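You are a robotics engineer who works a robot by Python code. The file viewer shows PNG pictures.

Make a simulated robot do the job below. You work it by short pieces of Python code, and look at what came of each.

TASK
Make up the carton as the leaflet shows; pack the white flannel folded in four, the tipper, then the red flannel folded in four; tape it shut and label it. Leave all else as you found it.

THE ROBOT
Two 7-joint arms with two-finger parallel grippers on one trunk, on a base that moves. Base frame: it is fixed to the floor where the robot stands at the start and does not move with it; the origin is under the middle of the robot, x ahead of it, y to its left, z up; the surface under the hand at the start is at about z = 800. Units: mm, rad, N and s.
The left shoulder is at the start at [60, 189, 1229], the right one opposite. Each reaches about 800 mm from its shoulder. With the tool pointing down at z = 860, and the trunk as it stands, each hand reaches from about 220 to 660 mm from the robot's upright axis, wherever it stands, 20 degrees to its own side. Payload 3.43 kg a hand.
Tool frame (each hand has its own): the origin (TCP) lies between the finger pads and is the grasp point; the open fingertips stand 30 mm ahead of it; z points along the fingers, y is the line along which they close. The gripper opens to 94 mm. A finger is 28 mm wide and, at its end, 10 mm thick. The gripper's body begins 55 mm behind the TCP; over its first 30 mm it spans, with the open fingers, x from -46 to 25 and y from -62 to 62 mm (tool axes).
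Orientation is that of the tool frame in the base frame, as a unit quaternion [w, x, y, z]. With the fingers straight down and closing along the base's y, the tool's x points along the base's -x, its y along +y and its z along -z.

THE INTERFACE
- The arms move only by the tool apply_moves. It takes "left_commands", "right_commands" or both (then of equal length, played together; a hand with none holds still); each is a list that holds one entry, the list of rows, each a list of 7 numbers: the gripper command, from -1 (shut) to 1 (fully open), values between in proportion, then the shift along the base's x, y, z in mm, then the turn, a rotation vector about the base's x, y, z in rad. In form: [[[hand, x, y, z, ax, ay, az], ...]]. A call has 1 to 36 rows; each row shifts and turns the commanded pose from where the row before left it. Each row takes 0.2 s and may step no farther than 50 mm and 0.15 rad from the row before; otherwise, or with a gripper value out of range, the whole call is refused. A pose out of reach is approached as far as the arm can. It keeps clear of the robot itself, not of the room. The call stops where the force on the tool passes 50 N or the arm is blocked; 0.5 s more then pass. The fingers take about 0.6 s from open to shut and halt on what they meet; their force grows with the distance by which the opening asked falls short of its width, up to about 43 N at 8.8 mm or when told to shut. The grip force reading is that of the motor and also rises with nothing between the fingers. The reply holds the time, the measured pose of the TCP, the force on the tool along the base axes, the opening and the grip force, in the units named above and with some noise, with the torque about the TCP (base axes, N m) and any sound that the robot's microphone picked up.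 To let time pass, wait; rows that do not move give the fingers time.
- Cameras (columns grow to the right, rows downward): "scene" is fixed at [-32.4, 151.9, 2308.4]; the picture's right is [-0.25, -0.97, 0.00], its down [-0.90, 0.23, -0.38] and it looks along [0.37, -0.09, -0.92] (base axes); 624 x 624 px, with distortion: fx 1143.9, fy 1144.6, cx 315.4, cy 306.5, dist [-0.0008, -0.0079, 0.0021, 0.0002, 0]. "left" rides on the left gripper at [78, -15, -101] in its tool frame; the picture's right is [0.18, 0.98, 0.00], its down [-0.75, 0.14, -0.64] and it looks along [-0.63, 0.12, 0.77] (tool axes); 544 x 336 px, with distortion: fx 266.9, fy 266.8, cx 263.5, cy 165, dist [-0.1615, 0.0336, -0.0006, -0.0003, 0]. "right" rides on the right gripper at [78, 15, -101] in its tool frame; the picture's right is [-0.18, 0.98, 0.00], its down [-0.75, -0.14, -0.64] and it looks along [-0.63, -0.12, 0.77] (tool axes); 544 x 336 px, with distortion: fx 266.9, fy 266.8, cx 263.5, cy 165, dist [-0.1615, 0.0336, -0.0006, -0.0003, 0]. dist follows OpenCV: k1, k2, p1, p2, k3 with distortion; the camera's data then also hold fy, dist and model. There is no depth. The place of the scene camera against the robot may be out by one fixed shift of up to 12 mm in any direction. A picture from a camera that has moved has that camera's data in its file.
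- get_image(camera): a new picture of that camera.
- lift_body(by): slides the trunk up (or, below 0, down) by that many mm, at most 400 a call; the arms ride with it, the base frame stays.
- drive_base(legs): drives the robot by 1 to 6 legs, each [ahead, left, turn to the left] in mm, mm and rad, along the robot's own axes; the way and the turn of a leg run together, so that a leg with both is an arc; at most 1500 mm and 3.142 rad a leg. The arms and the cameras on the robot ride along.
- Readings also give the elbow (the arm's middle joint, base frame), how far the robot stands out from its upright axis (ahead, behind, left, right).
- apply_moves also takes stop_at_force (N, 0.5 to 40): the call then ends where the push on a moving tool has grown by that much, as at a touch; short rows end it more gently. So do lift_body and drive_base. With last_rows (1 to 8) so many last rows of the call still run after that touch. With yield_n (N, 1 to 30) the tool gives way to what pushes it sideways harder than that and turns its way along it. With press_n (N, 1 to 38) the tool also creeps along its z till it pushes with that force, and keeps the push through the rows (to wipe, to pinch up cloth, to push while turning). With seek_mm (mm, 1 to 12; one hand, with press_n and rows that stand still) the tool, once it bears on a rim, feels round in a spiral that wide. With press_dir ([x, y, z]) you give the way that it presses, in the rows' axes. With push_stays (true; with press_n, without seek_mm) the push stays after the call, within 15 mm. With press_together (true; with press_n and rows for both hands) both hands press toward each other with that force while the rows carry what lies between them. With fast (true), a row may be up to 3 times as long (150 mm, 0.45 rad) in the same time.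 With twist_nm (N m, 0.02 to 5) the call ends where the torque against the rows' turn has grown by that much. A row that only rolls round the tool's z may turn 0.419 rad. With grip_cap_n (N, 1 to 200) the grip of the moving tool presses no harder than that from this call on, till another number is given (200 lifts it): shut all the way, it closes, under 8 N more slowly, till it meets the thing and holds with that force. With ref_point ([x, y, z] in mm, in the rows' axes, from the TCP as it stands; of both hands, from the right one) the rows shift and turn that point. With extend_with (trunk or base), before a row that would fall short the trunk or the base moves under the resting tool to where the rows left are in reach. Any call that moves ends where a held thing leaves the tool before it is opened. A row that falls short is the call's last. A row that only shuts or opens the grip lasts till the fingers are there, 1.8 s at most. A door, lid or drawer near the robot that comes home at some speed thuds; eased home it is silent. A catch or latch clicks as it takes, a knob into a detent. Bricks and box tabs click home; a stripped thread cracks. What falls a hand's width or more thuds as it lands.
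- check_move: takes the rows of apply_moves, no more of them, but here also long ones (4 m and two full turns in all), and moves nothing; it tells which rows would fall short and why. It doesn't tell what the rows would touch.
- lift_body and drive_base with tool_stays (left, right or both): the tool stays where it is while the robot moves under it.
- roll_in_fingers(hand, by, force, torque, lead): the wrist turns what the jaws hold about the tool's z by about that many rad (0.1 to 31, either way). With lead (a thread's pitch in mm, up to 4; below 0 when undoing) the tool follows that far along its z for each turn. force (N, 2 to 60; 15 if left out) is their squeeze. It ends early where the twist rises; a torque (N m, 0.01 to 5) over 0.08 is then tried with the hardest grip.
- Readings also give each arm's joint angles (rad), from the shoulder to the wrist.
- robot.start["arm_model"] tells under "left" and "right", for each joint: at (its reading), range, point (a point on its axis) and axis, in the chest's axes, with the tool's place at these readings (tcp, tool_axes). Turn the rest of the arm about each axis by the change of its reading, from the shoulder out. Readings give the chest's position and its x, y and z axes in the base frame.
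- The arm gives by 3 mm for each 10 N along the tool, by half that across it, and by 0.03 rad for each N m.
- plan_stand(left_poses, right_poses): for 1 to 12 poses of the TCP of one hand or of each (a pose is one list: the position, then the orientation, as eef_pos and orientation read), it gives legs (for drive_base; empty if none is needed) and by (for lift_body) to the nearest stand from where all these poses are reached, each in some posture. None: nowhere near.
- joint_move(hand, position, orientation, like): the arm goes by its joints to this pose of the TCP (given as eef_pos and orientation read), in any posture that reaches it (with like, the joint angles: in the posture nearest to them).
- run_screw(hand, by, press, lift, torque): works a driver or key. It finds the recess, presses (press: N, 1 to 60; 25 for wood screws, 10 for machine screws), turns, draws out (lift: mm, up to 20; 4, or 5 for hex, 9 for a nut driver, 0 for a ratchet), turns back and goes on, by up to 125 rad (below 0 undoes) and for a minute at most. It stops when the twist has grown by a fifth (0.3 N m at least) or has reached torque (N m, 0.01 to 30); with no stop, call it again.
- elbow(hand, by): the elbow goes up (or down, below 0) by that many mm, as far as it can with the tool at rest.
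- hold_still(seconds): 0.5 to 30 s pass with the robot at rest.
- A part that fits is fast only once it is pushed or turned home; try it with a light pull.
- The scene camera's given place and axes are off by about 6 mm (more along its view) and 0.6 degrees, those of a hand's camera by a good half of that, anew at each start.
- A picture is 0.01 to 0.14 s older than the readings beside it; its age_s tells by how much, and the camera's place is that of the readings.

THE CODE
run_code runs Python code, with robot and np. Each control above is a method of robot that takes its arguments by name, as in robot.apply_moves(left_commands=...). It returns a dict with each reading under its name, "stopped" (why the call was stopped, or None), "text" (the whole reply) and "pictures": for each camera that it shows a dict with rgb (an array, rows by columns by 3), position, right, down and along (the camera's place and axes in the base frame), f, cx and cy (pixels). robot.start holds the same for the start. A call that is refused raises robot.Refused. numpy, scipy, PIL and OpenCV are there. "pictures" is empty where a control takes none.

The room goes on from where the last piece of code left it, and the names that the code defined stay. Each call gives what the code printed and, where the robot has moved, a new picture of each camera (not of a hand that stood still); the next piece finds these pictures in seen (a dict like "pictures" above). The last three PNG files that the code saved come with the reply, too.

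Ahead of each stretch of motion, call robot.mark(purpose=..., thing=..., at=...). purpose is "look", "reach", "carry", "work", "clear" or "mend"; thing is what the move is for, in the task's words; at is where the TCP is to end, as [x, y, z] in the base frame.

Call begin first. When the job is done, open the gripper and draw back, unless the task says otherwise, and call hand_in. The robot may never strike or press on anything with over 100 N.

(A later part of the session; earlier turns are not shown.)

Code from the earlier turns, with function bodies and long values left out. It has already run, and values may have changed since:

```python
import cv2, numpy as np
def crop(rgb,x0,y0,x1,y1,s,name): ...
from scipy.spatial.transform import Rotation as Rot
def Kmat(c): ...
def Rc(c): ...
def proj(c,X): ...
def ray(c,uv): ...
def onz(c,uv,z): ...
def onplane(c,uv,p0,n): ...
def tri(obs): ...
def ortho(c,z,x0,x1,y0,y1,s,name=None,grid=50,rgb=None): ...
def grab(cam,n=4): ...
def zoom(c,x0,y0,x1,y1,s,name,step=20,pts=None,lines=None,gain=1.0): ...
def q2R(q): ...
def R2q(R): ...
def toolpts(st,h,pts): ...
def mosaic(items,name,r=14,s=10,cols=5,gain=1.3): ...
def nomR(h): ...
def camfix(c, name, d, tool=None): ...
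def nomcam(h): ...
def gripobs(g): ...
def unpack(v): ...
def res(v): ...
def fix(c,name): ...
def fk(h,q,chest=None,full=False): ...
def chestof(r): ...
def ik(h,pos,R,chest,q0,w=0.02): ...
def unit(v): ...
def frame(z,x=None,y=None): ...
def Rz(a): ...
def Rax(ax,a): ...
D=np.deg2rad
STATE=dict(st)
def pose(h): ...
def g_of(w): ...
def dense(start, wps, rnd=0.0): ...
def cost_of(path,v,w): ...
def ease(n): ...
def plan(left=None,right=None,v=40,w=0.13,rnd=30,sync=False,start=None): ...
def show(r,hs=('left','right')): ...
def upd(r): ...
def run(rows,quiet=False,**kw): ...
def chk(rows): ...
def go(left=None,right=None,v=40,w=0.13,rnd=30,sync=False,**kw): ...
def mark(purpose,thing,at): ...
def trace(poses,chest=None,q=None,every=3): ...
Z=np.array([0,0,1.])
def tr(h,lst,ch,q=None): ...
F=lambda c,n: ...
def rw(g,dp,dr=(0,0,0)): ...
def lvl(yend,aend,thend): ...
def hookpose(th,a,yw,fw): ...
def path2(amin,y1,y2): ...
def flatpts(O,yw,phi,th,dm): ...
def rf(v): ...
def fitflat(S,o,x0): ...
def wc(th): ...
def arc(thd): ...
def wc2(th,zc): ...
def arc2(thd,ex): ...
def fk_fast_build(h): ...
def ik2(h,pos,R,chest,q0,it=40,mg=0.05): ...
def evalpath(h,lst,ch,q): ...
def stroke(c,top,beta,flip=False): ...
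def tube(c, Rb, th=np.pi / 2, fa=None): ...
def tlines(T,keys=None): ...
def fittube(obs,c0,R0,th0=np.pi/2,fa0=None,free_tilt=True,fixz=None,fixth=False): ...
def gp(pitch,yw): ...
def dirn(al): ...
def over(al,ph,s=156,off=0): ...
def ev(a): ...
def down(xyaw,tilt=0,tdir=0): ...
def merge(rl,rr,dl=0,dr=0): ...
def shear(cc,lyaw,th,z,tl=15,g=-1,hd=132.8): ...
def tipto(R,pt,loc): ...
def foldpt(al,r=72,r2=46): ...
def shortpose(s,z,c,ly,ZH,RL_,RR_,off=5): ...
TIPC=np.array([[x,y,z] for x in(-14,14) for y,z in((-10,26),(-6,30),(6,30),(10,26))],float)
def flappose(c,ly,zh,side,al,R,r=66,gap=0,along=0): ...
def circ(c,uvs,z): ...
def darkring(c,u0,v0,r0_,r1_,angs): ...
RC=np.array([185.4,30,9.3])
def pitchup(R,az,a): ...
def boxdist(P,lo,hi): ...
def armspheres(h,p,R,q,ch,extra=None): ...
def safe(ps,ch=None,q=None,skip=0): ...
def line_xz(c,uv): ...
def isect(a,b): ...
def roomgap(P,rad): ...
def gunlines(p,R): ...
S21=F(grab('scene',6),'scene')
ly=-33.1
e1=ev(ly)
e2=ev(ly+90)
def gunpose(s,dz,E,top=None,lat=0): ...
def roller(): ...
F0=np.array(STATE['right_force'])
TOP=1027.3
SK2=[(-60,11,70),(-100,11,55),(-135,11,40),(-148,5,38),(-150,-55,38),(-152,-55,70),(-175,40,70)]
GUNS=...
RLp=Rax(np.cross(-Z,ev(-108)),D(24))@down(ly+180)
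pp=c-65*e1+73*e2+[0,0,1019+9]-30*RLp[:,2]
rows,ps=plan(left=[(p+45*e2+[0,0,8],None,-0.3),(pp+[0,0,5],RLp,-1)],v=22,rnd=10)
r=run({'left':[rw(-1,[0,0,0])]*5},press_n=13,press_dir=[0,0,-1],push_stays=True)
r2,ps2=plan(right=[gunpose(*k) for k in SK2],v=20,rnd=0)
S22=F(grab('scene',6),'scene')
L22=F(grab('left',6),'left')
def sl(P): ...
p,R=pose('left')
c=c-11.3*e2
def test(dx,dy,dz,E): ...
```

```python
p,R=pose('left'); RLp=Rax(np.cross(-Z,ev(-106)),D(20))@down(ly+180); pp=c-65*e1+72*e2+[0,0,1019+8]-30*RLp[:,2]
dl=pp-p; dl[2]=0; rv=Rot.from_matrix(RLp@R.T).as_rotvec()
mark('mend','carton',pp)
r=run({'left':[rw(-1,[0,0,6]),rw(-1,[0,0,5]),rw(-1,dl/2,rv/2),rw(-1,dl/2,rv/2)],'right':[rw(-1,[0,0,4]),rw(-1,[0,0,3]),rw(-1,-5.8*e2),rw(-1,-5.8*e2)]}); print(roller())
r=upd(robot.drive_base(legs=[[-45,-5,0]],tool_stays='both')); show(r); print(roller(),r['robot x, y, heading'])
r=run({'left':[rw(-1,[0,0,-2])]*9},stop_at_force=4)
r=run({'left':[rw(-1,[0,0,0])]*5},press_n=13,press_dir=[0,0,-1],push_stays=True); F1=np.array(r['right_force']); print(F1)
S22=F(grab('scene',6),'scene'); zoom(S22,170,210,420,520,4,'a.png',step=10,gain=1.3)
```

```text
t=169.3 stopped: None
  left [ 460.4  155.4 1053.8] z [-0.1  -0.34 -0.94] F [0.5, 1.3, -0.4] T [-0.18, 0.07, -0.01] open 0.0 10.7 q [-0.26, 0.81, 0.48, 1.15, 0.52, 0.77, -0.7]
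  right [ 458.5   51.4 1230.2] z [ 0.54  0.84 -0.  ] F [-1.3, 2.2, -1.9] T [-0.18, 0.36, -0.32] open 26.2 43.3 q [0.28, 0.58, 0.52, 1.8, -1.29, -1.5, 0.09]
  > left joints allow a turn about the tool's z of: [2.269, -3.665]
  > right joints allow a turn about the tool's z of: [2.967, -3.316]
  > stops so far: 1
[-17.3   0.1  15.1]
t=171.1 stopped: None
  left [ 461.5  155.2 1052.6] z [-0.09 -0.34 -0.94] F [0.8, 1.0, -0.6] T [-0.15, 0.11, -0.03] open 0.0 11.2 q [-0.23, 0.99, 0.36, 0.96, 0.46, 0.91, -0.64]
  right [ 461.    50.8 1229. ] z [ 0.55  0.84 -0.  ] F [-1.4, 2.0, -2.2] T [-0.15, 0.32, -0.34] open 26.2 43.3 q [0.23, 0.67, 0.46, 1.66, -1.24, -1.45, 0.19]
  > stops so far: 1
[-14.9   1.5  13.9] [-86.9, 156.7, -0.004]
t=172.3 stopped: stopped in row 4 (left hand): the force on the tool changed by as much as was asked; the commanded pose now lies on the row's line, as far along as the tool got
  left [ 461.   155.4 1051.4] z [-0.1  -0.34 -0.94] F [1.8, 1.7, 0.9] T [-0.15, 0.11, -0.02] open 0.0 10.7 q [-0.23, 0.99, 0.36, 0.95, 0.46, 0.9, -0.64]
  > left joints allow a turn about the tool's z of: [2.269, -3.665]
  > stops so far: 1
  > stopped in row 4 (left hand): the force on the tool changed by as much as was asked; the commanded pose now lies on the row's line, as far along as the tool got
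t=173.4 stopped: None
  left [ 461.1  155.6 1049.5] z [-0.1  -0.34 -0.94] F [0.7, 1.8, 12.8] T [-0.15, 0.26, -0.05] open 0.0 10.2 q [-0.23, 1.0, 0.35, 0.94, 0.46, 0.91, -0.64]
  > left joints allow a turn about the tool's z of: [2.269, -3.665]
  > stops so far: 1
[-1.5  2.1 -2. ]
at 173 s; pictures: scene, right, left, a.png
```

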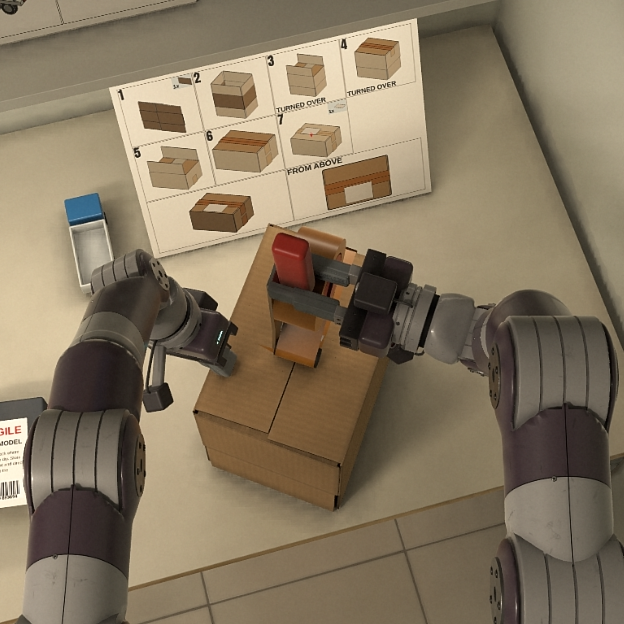

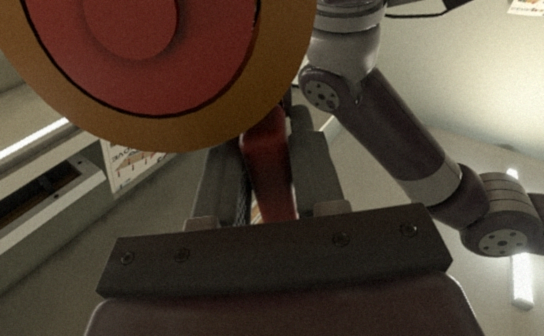

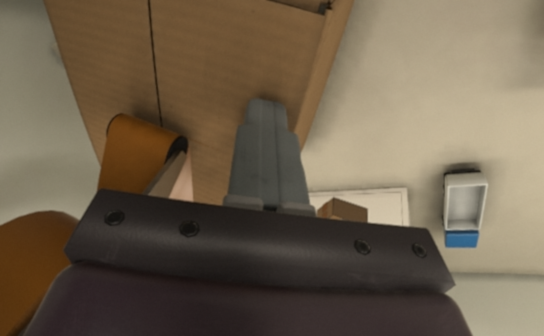

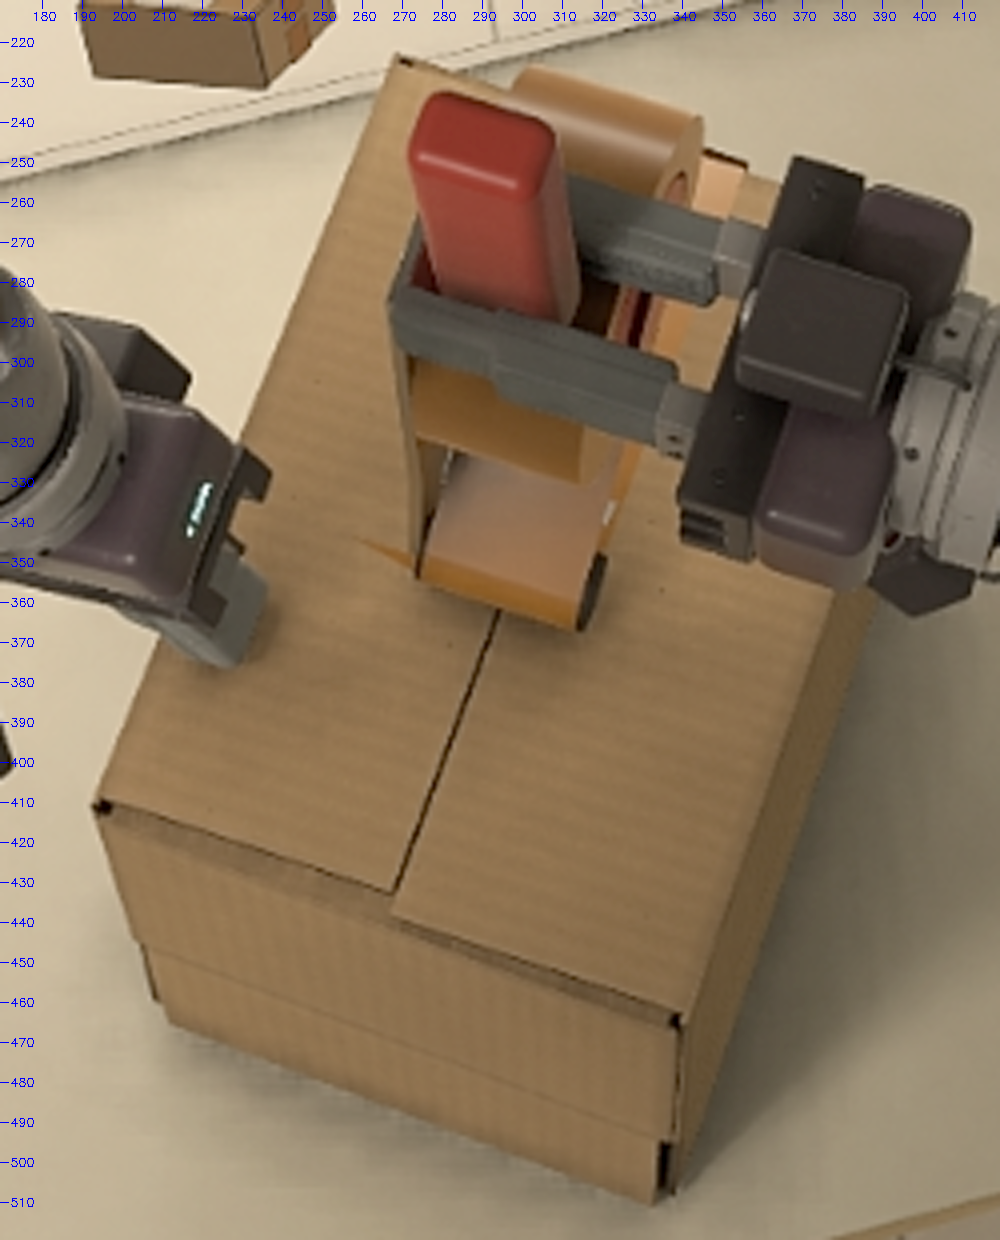

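```python
mark('work','tape',gunpose(-112,11,40)[0])
r=run({'right':[rw(-1,[0,0,-1.5]-0.7*e2),rw(-1,[0,0,-1.5]-0.7*e2)]+[rw(-1,[0,0,-1])]*2},press_n=9.5,press_dir=[0,0,-1],push_stays=True); z0=roller()[2]; print(roller(),np.array(r['right_force'])-F1)
rows,ps=plan(right=[gunpose(-45,z0,72),gunpose(-80,z0,55),gunpose(-108,z0,40)],v=14,w=0.05,rnd=0); safe(ps); cc=chk(rows)
if 'every row' in cc['text']:
    r=run(rows,press_n=9.5,press_dir=[0,0,-1],push_stays=True); print(roller(),np.array(r['right_force'])-F1,r['left_force'])
    S23=F(grab('scene',6),'scene'); zoom(S23,170,210,420,520,4,'a.png',step=10,gain=1.3)
```

```text
t=174.6 stopped: None
  right [ 458.8   49.6 1225.6] z [0.55 0.84 0.  ] F [-1.3, 2.4, 9.5] T [-0.15, 0.43, -0.34] open 26.2 43.3 q [0.23, 0.69, 0.46, 1.64, -1.24, -1.46, 0.19]
  > right joints allow a turn about the tool's z of: [2.793, -3.316]
  > stops so far: 1
[-15.6   0.2  10.6] [ 0.2  0.3 11.5]
gaps {'arms': (8, 6)}
18 rows: every row is in reach
t=178.6 stopped: None
  right [ 274.6  170.3 1191.6] z [0.55 0.84 0.  ] F [-1.4, 2.0, -2.2] T [-0.07, 0.44, -0.33] open 26.2 43.0 q [-0.16, 0.39, 0.94, 2.05, -0.85, -1.73, -1.05]
  > right joints allow a turn about the tool's z of: [4.189, -2.094]
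  > heard: rip
  > stops so far: 1
[-110.1    0.    21.4] [ 0.1 -0.1 -0.2] [1.2, 1.3, 13.1]
at 179 s; pictures: scene, right, a.png
```

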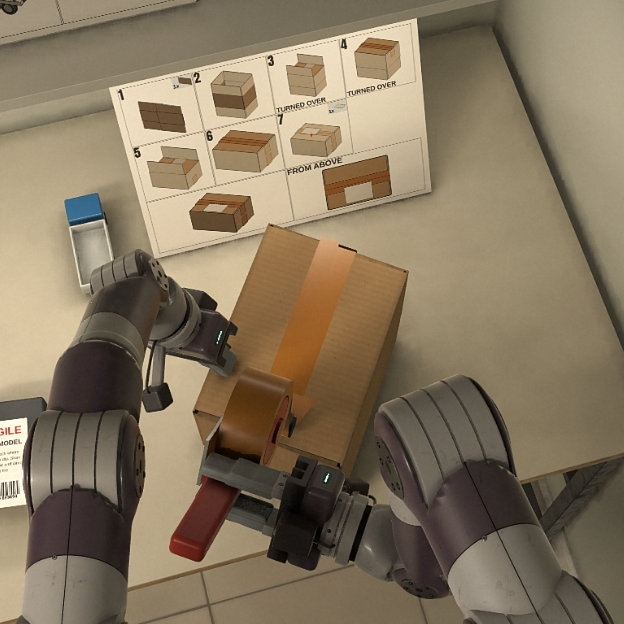

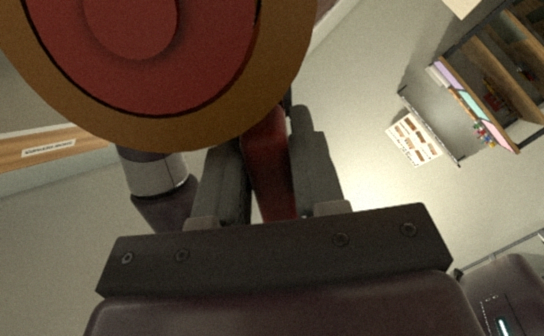

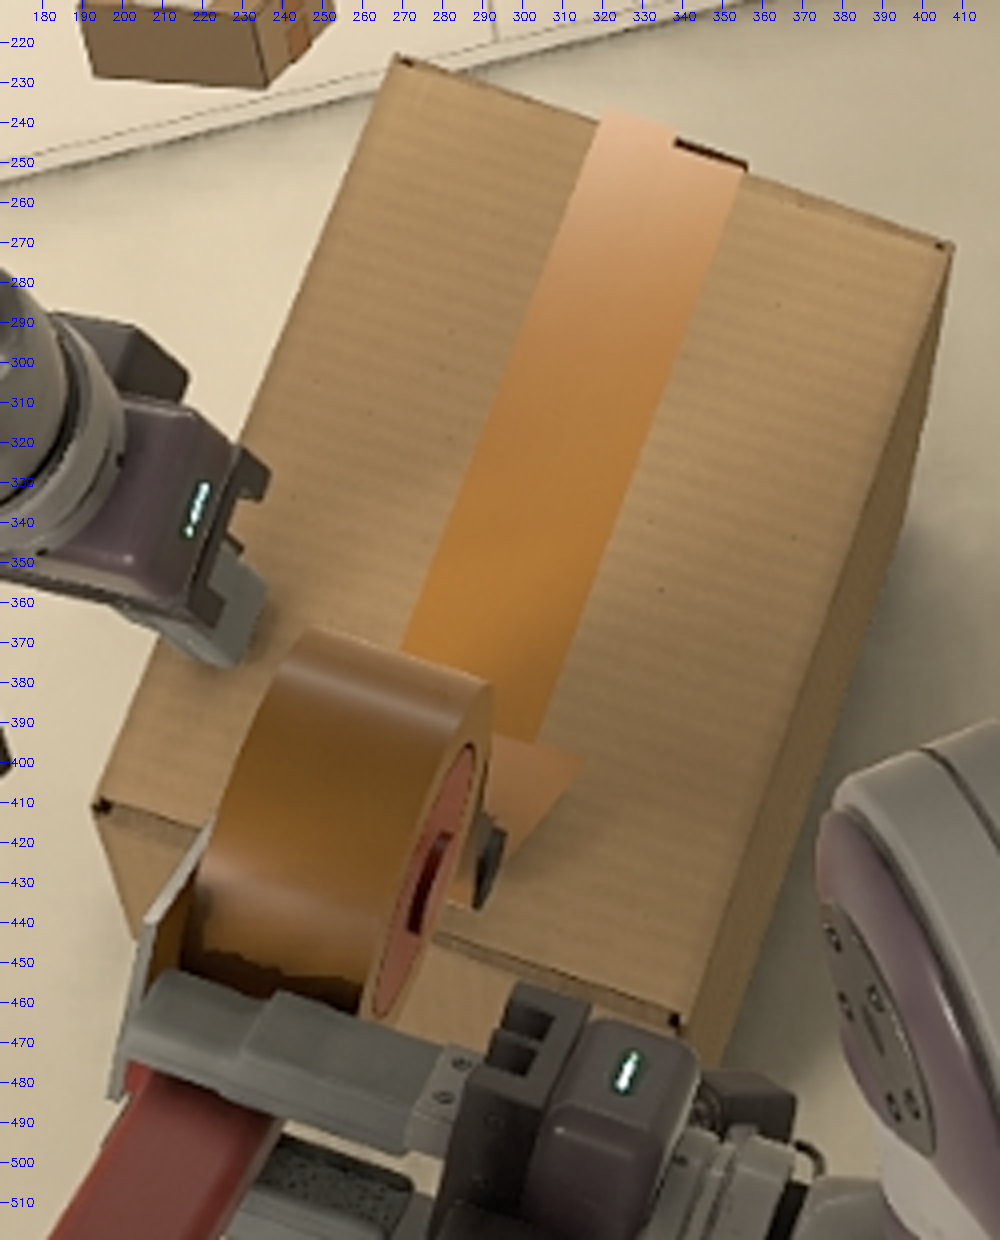

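```python
import inspect
print(roller())
```

```text
[-110.1    0.    21.4]
at 179 s; pictures: none, as the robot has not moved
```

```python
cs=F(grab('scene',6),'scene'); cl=F(grab('left'),'left'); cr=F(grab('right'),'right')
u=proj(cs,np.array([c+[0,0,TOP]]))[0]; print(u)
zoom(cs,int(u[0])-150,int(u[1])-130,int(u[0])+130,int(u[1])+170,3,'a.png')
zoom(cl,0,0,544,336,2,'b.png'); zoom(cr,0,0,544,336,2,'c.png')
r=robot.hold_still(seconds=0.5); upd(r); show(r)
print(GUNS)
```

```text
[300.847 336.817]
t=179.1 stopped: None
  left [ 461.2  155.8 1049.5] z [-0.09 -0.34 -0.94] F [1.5, 1.0, 12.9] T [-0.17, 0.25, -0.04] open 0.0 10.7 q [-0.23, 1.01, 0.35, 0.94, 0.46, 0.91, -0.64]
  right [ 274.6  170.1 1189.4] z [ 0.55  0.84 -0.01] F [-1.6, 1.8, -1.9] T [-0.1, 0.47, -0.35] open 26.2 43.5 q [-0.16, 0.39, 0.94, 2.05, -0.85, -1.73, -1.05]
  > stops so far: 1
[[185.4    30.     -4.     14.   ]
 [185.4    30.     22.     14.   ]
 [-40.      0.      9.     19.   ]
 [-70.      0.      9.     19.   ]
 [-95.      0.      9.     19.   ]
 [  0.      0.      9.     19.   ]
 [140.     10.      9.     30.   ]
 [107.    -28.      9.     31.   ]
 [ 93.5    -4.617   9.     31.   ]
 [ 66.5    -4.617   9.     31.   ]
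 [ 53.    -28.      9.     31.   ]
 [ 66.5   -51.383   9.     31.   ]
 [ 93.5   -51.383   9.     31.   ]]
at 179 s; pictures: scene, a.png, b.png, c.png
```

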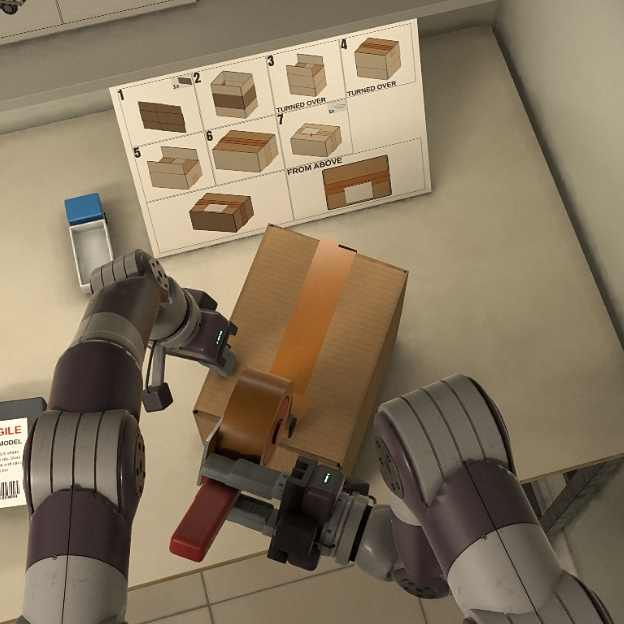

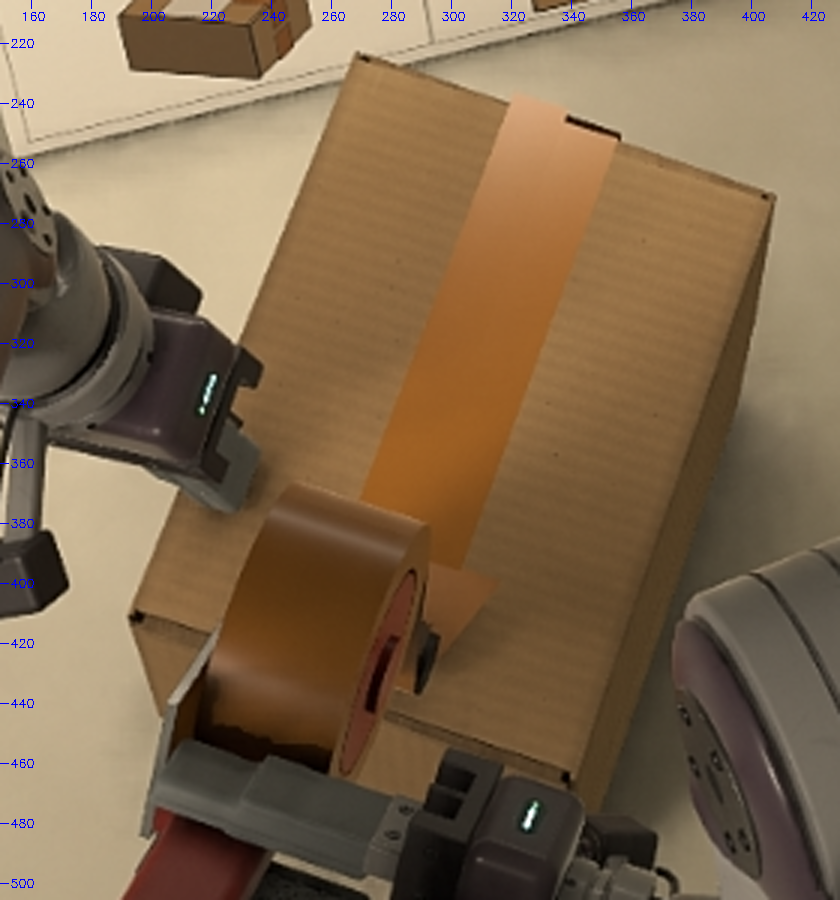

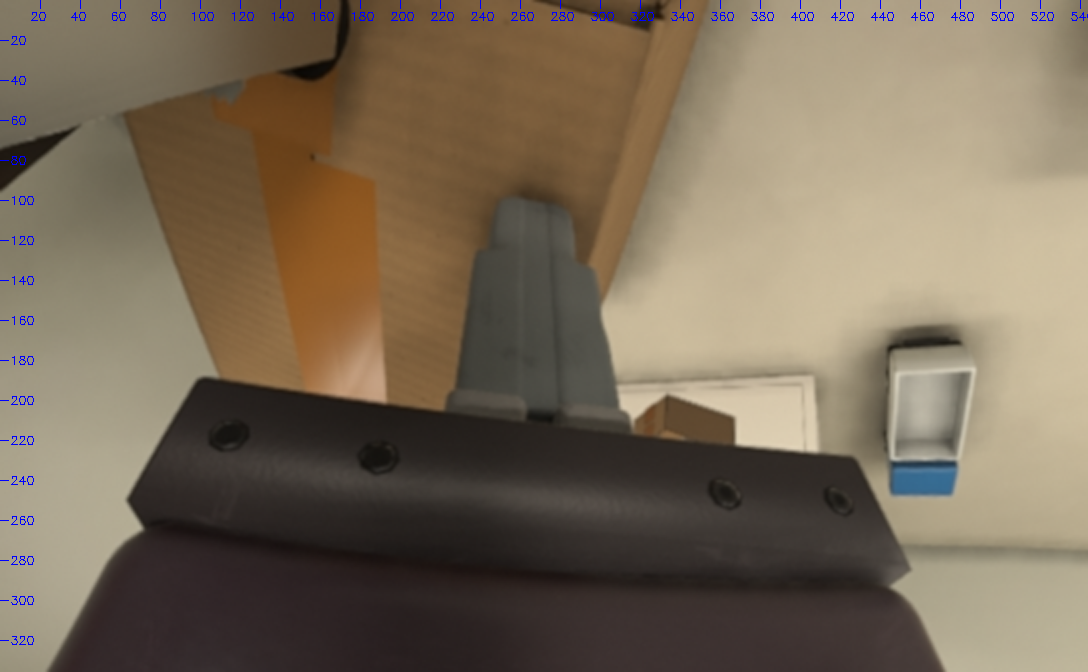

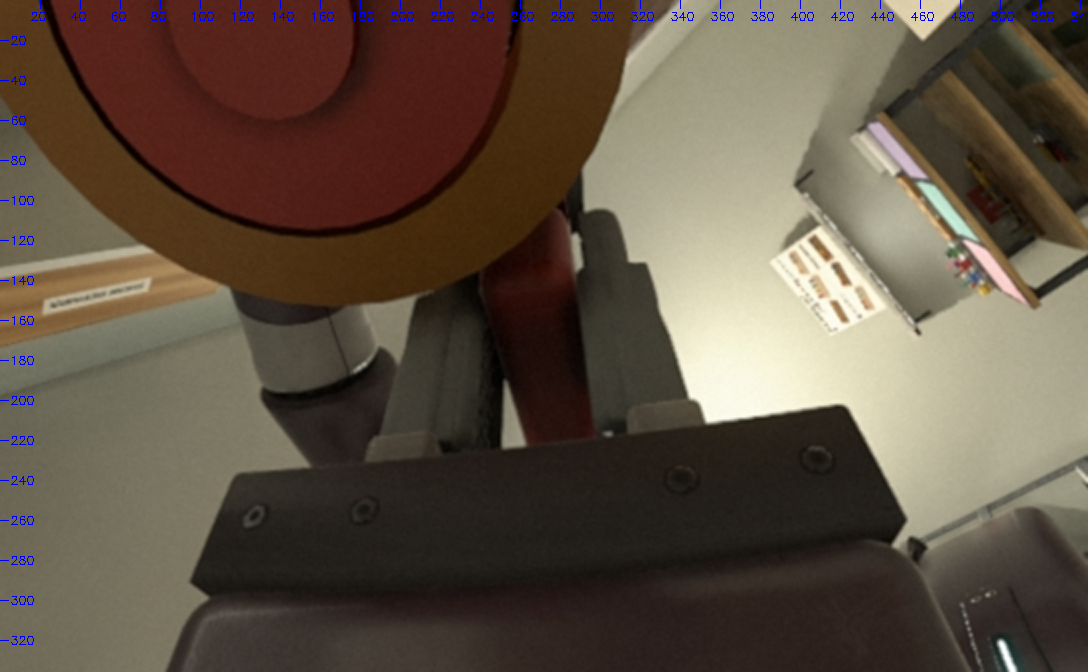

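```python
p,R=pose('right')
mark('work','tape (bottom seam)',p+[0,0,-10])
r=run({'right':[rw(-1,[0,0,-4])]*2+[rw(-1,[0,0,-2])]*4},stop_at_force=5)
print(roller())
cs=F(grab('scene',6),'scene'); cl=F(grab('left'),'left')
zoom(cs,170,300,370,500,4,'a.png'); zoom(cl,40,0,340,200,3,'b.png')
```

```text
t=180.5 stopped: stopped in row 4 (right hand): the force on the tool changed by as much as was asked; the commanded pose now lies on the row's line, as far along as the tool got
  right [ 275.3  169.5 1179.2] z [ 0.55  0.84 -0.01] F [-1.2, 1.9, -0.1] T [-0.21, 0.23, -0.33] open 26.2 43.0 q [-0.16, 0.43, 0.96, 2.01, -0.85, -1.74, -1.08]
  > right joints allow a turn about the tool's z of: [4.189, -2.094]
  > heard: rip
  > stops so far: 1
  > stopped in row 4 (right hand): the force on the tool changed by as much as was asked; the commanded pose now lies on the row's line, as far along as the tool got
[-106.9   -1.1   10.9]
at 180 s; pictures: scene, right, a.png, b.png
```

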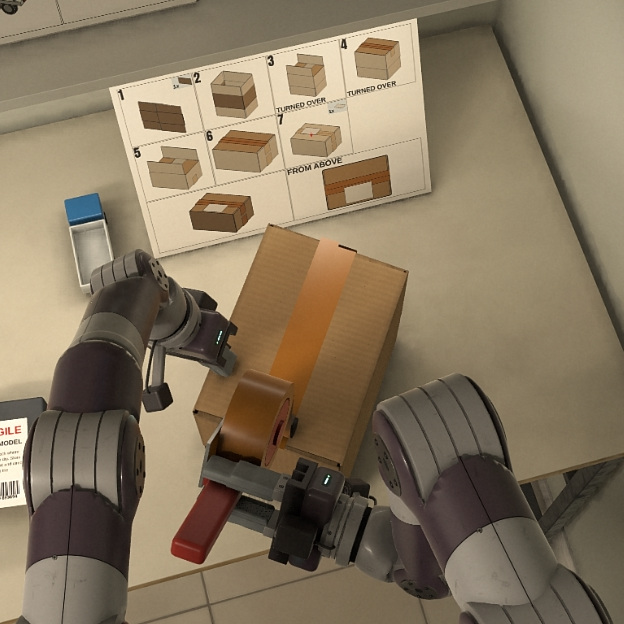

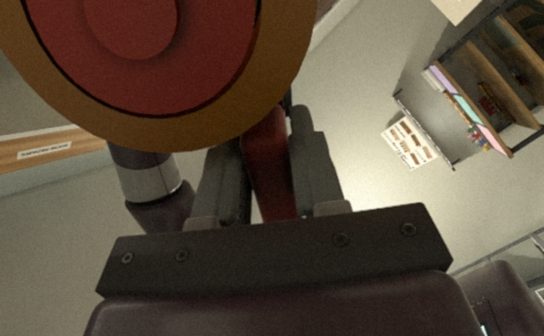

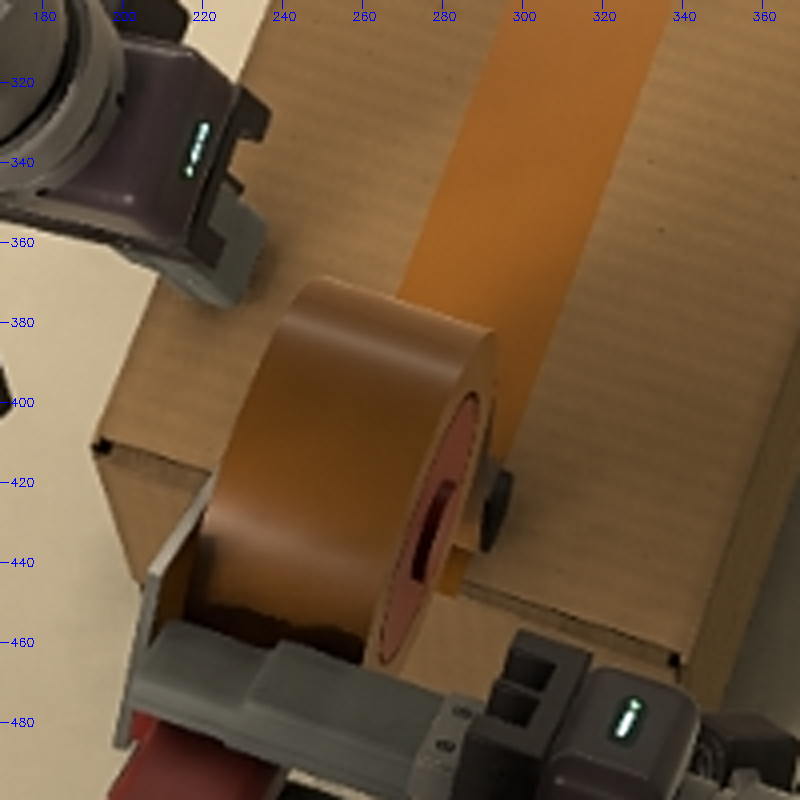

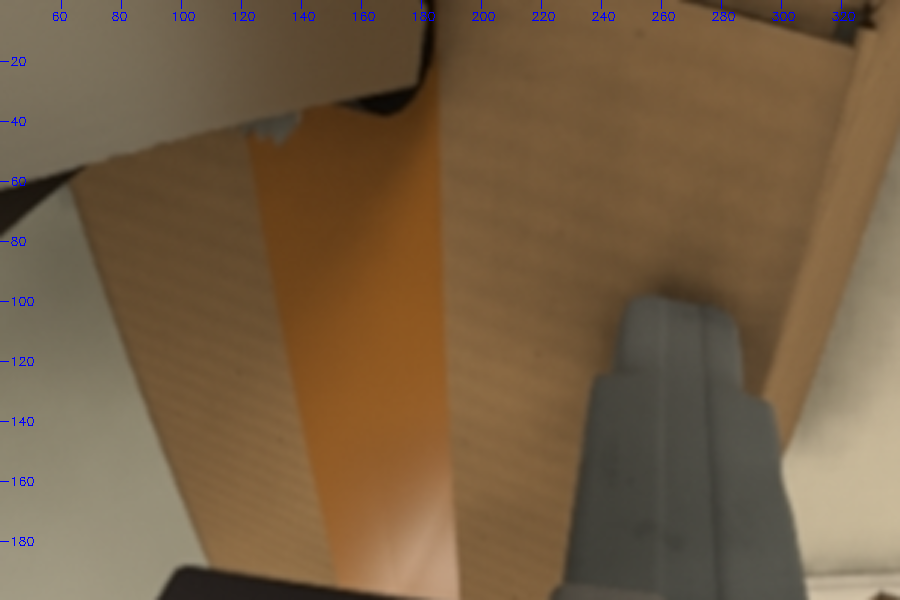

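```python
p,R=pose('right')
Tz=1025
cor=[c+a*133*e1+b*93*e2+[0,0,Tz] for a,b in((1,1),(1,-1),(-1,-1),(-1,1))]
L=list(zip(cor,cor[1:]+cor[:1]))+gunlines(p,R)
zoom(cs,180,340,360,500,5,'a.png',lines=L)
zoom(cs,180,340,360,500,5,'b.png',gain=1.4)
for uv in [(195,411),(338,464),(270,224),(408,271)]:
    x=onz(cs,uv,Tz)-c; print(uv,round(x@e1,1),round(x@e2,1))
```

```text
(195, 411) -127.7 86.2
(338, 464) -133.0 -92.3
(270, 224) 131.7 87.8
(408, 271) 126.3 -95.3
at 180 s; pictures: a.png, b.png
```

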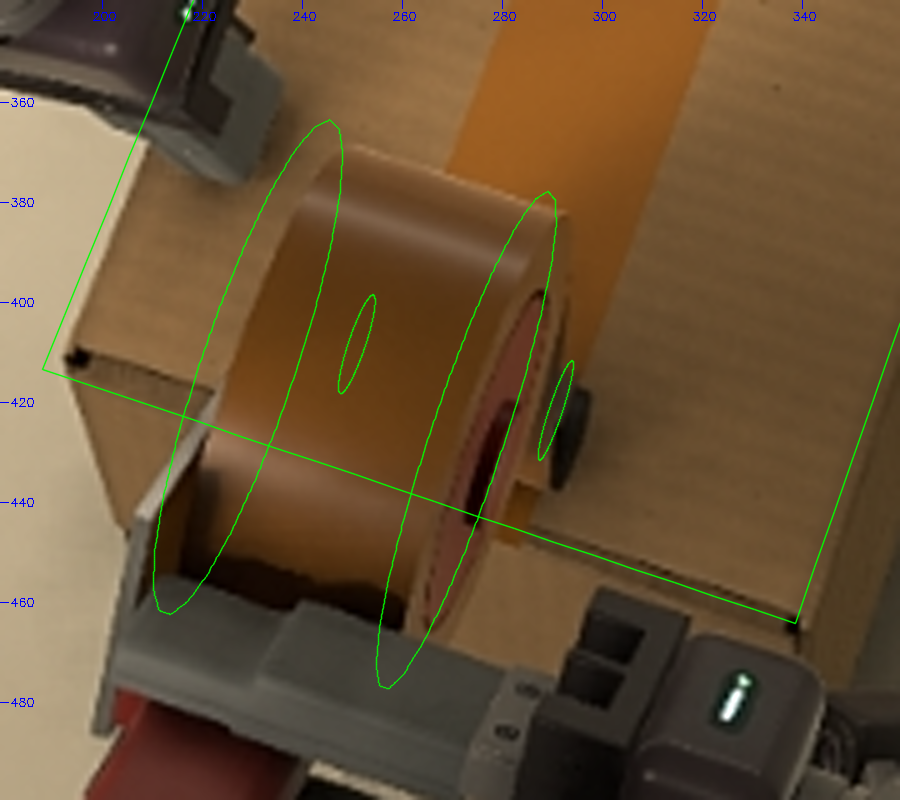

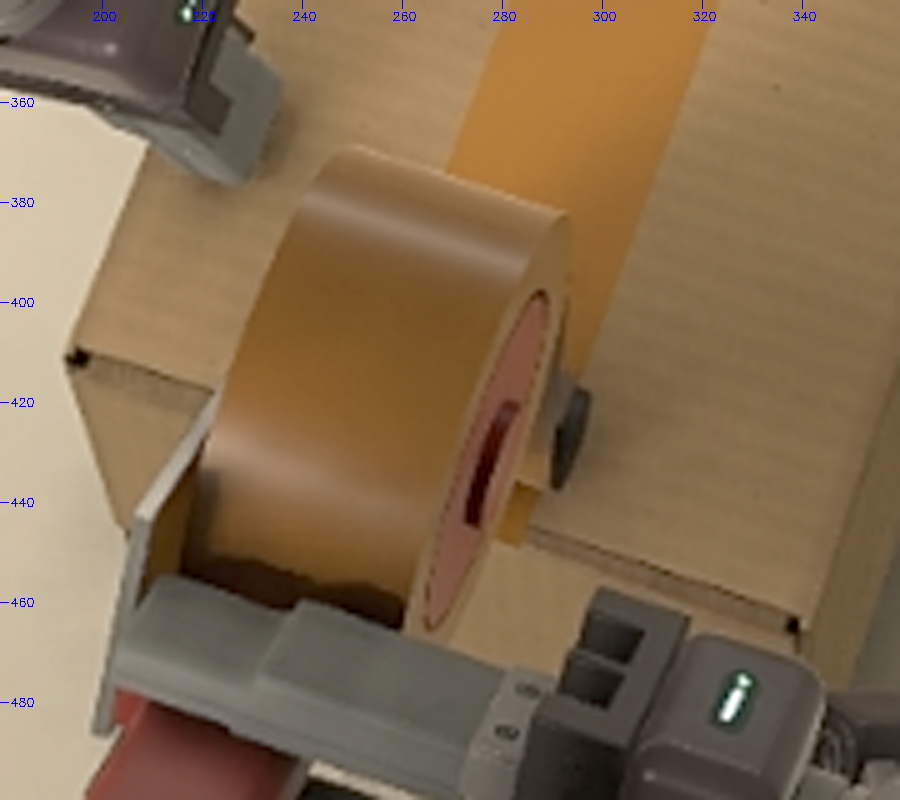

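```python
wp=[gunpose(-115,9.6,40),gunpose(-125,9.6,39.5)]
for a in (20,40,60,80):
    wp.append(gunpose(-126.5-13*np.sin(D(a)),-2+12.2*np.cos(D(a)),39))
wp+=[gunpose(-141,-6,38)]
rows,ps=plan(right=wp,v=7,w=0.05,rnd=0)
chk(rows); safe(ps)
rows2,ps2=plan(right=wp+[gunpose(-139,-58,38),gunpose(-139,-58,75)],v=15,w=0.1,rnd=0)
chk(rows2); safe(ps2); print(ps2['right'][-1][0], ps['right'][-1][0])
```

```text
8 rows: every row is in reach
gaps {'arms': (21, 0)}
16 rows: every row is in reach
gaps {'arms': (9, 14)}
[ 336.549  129.789 1156.147] [ 243.88   190.199 1159.084]
at 180 s; pictures: scene
```

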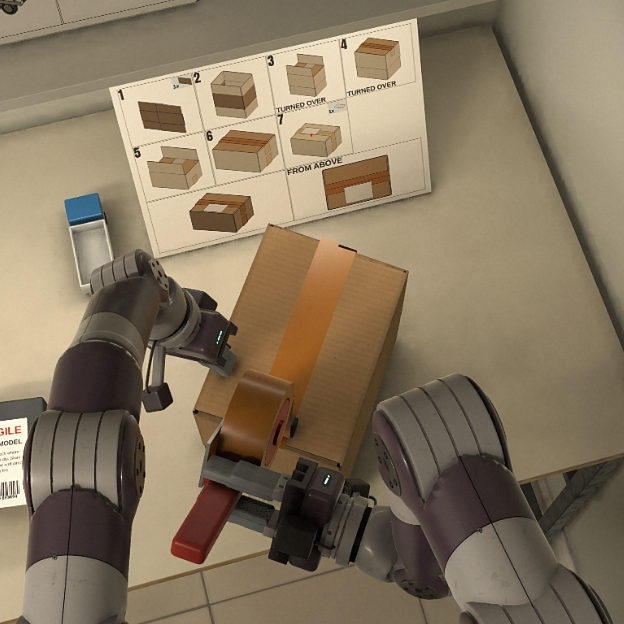

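```python
mark('work','tape (bottom seam)',gunpose(-139,-8,38)[0])
r=run(rows); print(roller())
r=run({'right':[rw(-1,e1*2-Z*0.7)]*5},stop_at_force=3); print(roller())
cs=F(grab('scene',6),'scene'); cl=F(grab('left'),'left')
zoom(cs,170,340,370,540,4,'a.png'); zoom(cl,40,0,340,200,3,'b.png')
```

```text
t=183.0 stopped: None
  right [ 244.7  190.2 1158.8] z [0.55 0.84 0.  ] F [-1.5, 2.0, -2.1] T [-0.09, 0.45, -0.35] open 26.2 43.0 q [-0.31, 0.49, 1.05, 1.98, -0.72, -1.86, -1.14]
  > right joints allow a turn about the tool's z of: [4.189, -1.92]
  > heard: rip
  > stops so far: 1
[-142.2    0.2   -8. ]
t=184.2 stopped: stopped in row 4 (right hand): the force on the tool changed by as much as was asked; the commanded pose now lies on the row's line, as far along as the tool got
  right [ 246.1  188.8 1157.6] z [0.55 0.84 0.  ] F [-2.9, 2.7, -1.9] T [0.02, 0.68, -0.36] open 26.2 43.1 q [-0.3, 0.49, 1.05, 1.97, -0.73, -1.85, -1.13]
  > right joints allow a turn about the tool's z of: [4.189, -1.92]
  > heard: rip
  > stops so far: 1
  > stopped in row 4 (right hand): the force on the tool changed by as much as was asked; the commanded pose now lies on the row's line, as far along as the tool got
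[-141.2   -0.3  -10. ]
at 184 s; pictures: scene, right, a.png, b.png
```

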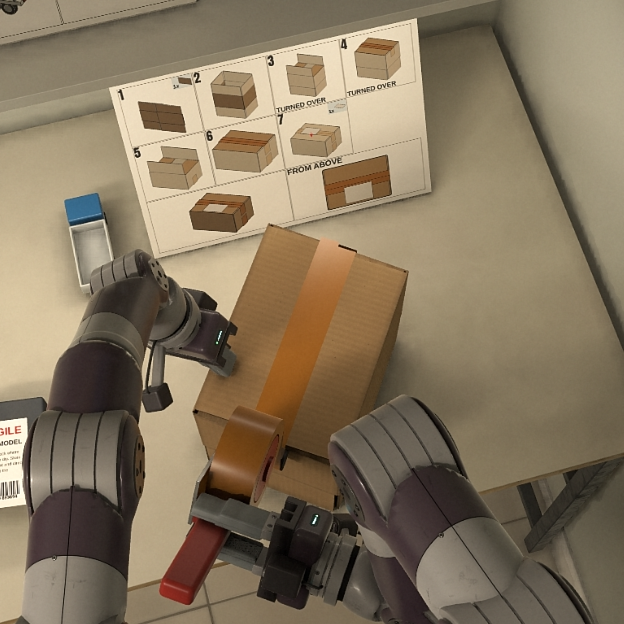

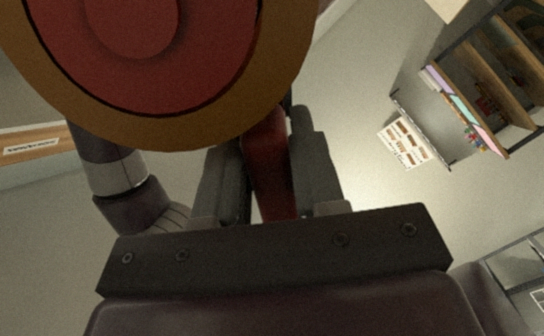

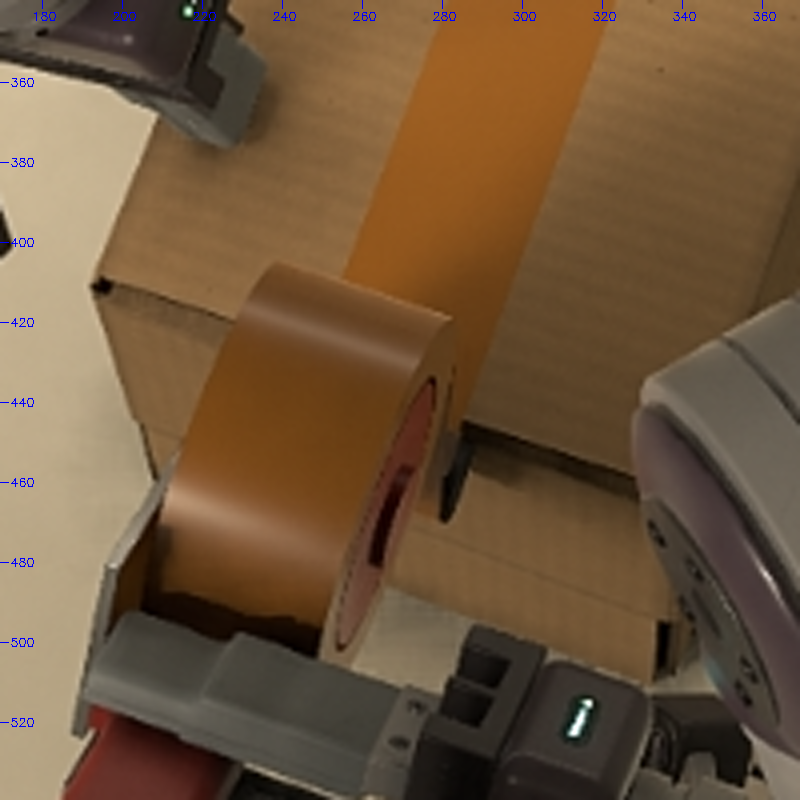

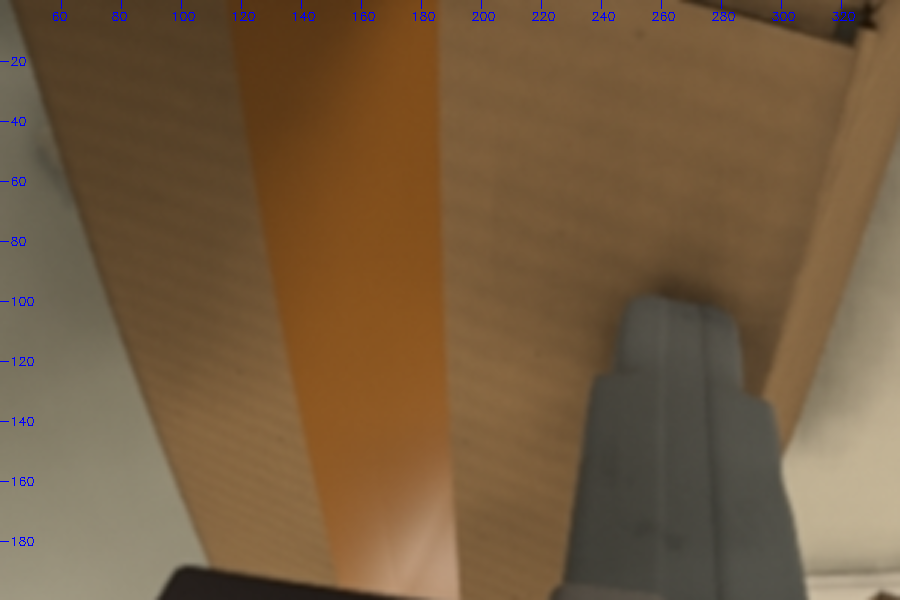

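```python
mark('work','tape (bottom seam)',gunpose(-140,-58,38)[0])
r=run({'right':[rw(-1,e1*2-Z*3)]+[rw(-1,-Z*7.5)]*6}); print(roller()); print(STATE['left_force'])
cs=F(grab('scene',6),'scene')
zoom(cs,170,340,370,540,4,'a.png')
```

```text
t=186.0 stopped: None
  right [ 247.3  188.6 1109.5] z [0.55 0.84 0.  ] F [-3.5, 3.8, -1.8] T [0.13, 0.76, -0.31] open 26.2 43.6 q [-0.29, 0.67, 1.1, 1.78, -0.75, -1.89, -1.16]
  > right joints allow a turn about the tool's z of: [4.189, -1.92]
  > stops so far: 1
[-141.     0.6  -58.9]
[1.9, 0.1, 12.4]
at 186 s; pictures: scene, right, a.png
```

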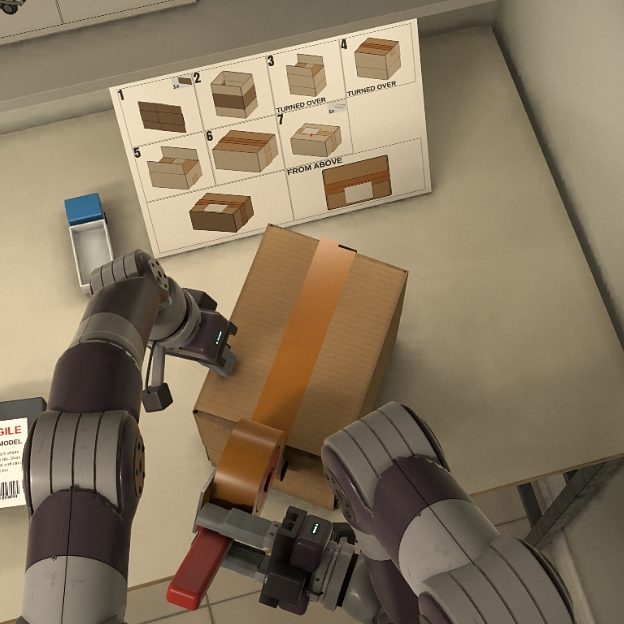

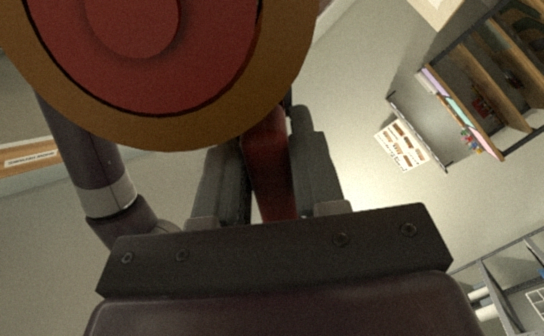

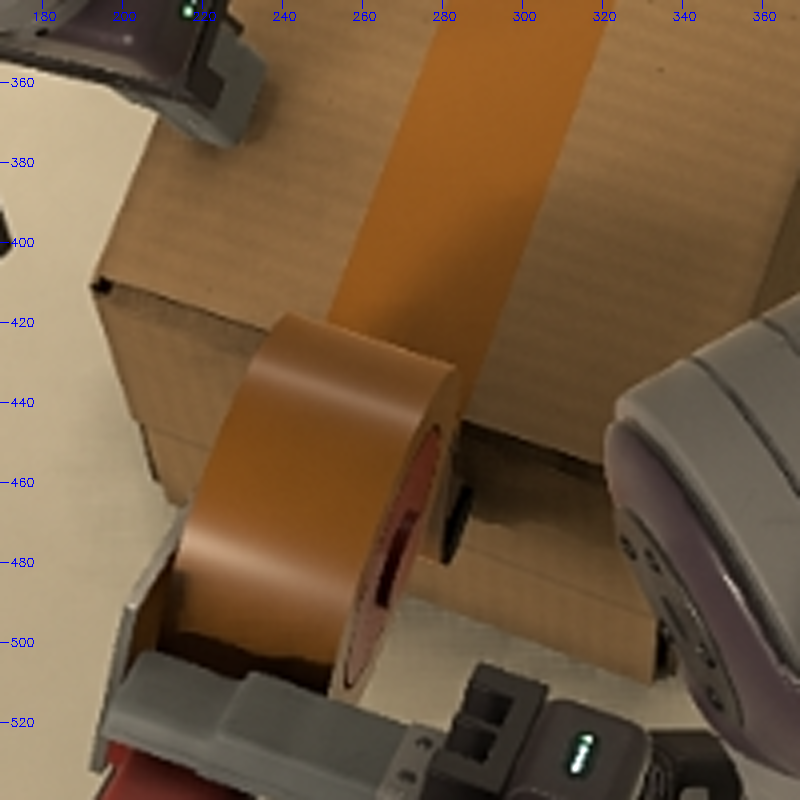

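```python
p,R=pose('right')
def rollrows(dE,n,extra=np.zeros(3)):
    p,R=pose('right'); rc=p+R@RC; out=[]; prev=p
    for i in range(1,n+1):
        Q=Rot.from_rotvec(e2*D(dE)*i/n).as_matrix(); q=rc+Q@(p-rc)+extra*i/n; out.append(rw(-1,q-prev,e2*D(dE)/n)); prev=q
    return out,prev,Q@R
rr,pe,Re=rollrows(26,9)
print(pe, np.degrees(np.arcsin(-Re[2,0])))
mark('work','tape (cut)',pe)
r=run({'right':rr},stop_at_force=4); print(roller(), 'E',np.degrees(np.arcsin(-pose('right')[1][2,0]))); print(STATE['left_force'])
cs=F(grab('scene',6),'scene'); cl=F(grab('left'),'left')
zoom(cs,170,340,370,540,4,'a.png');zoom(cl,0,0,544,336,2,'b.png')
```

```text
[ 309.628  147.969 1149.548] 65.52446111264878
t=188.3 stopped: stopped in row 5 (right hand): the force on the tool changed by as much as was asked; the commanded pose now lies on the row's line, as far along as the tool got
  right [ 270.4  172.4 1129.6] z [0.55 0.83 0.  ] F [-2.0, 2.4, -2.3] T [-0.03, 0.54, -0.36] open 26.2 43.0 q [-0.18, 0.61, 1.03, 1.84, -0.84, -1.81, -0.95]
  > right joints allow a turn about the tool's z of: [4.014, -2.269]
  > heard: rip, snap
  > stops so far: 1
  > stopped in row 5 (right hand): the force on the tool changed by as much as was asked; the commanded pose now lies on the row's line, as far along as the tool got
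[-141.    -0.7  -59.3] E 50.212898435506794
[1.5, 1.4, 13.0]
at 188 s; pictures: scene, right, a.png, b.png
```

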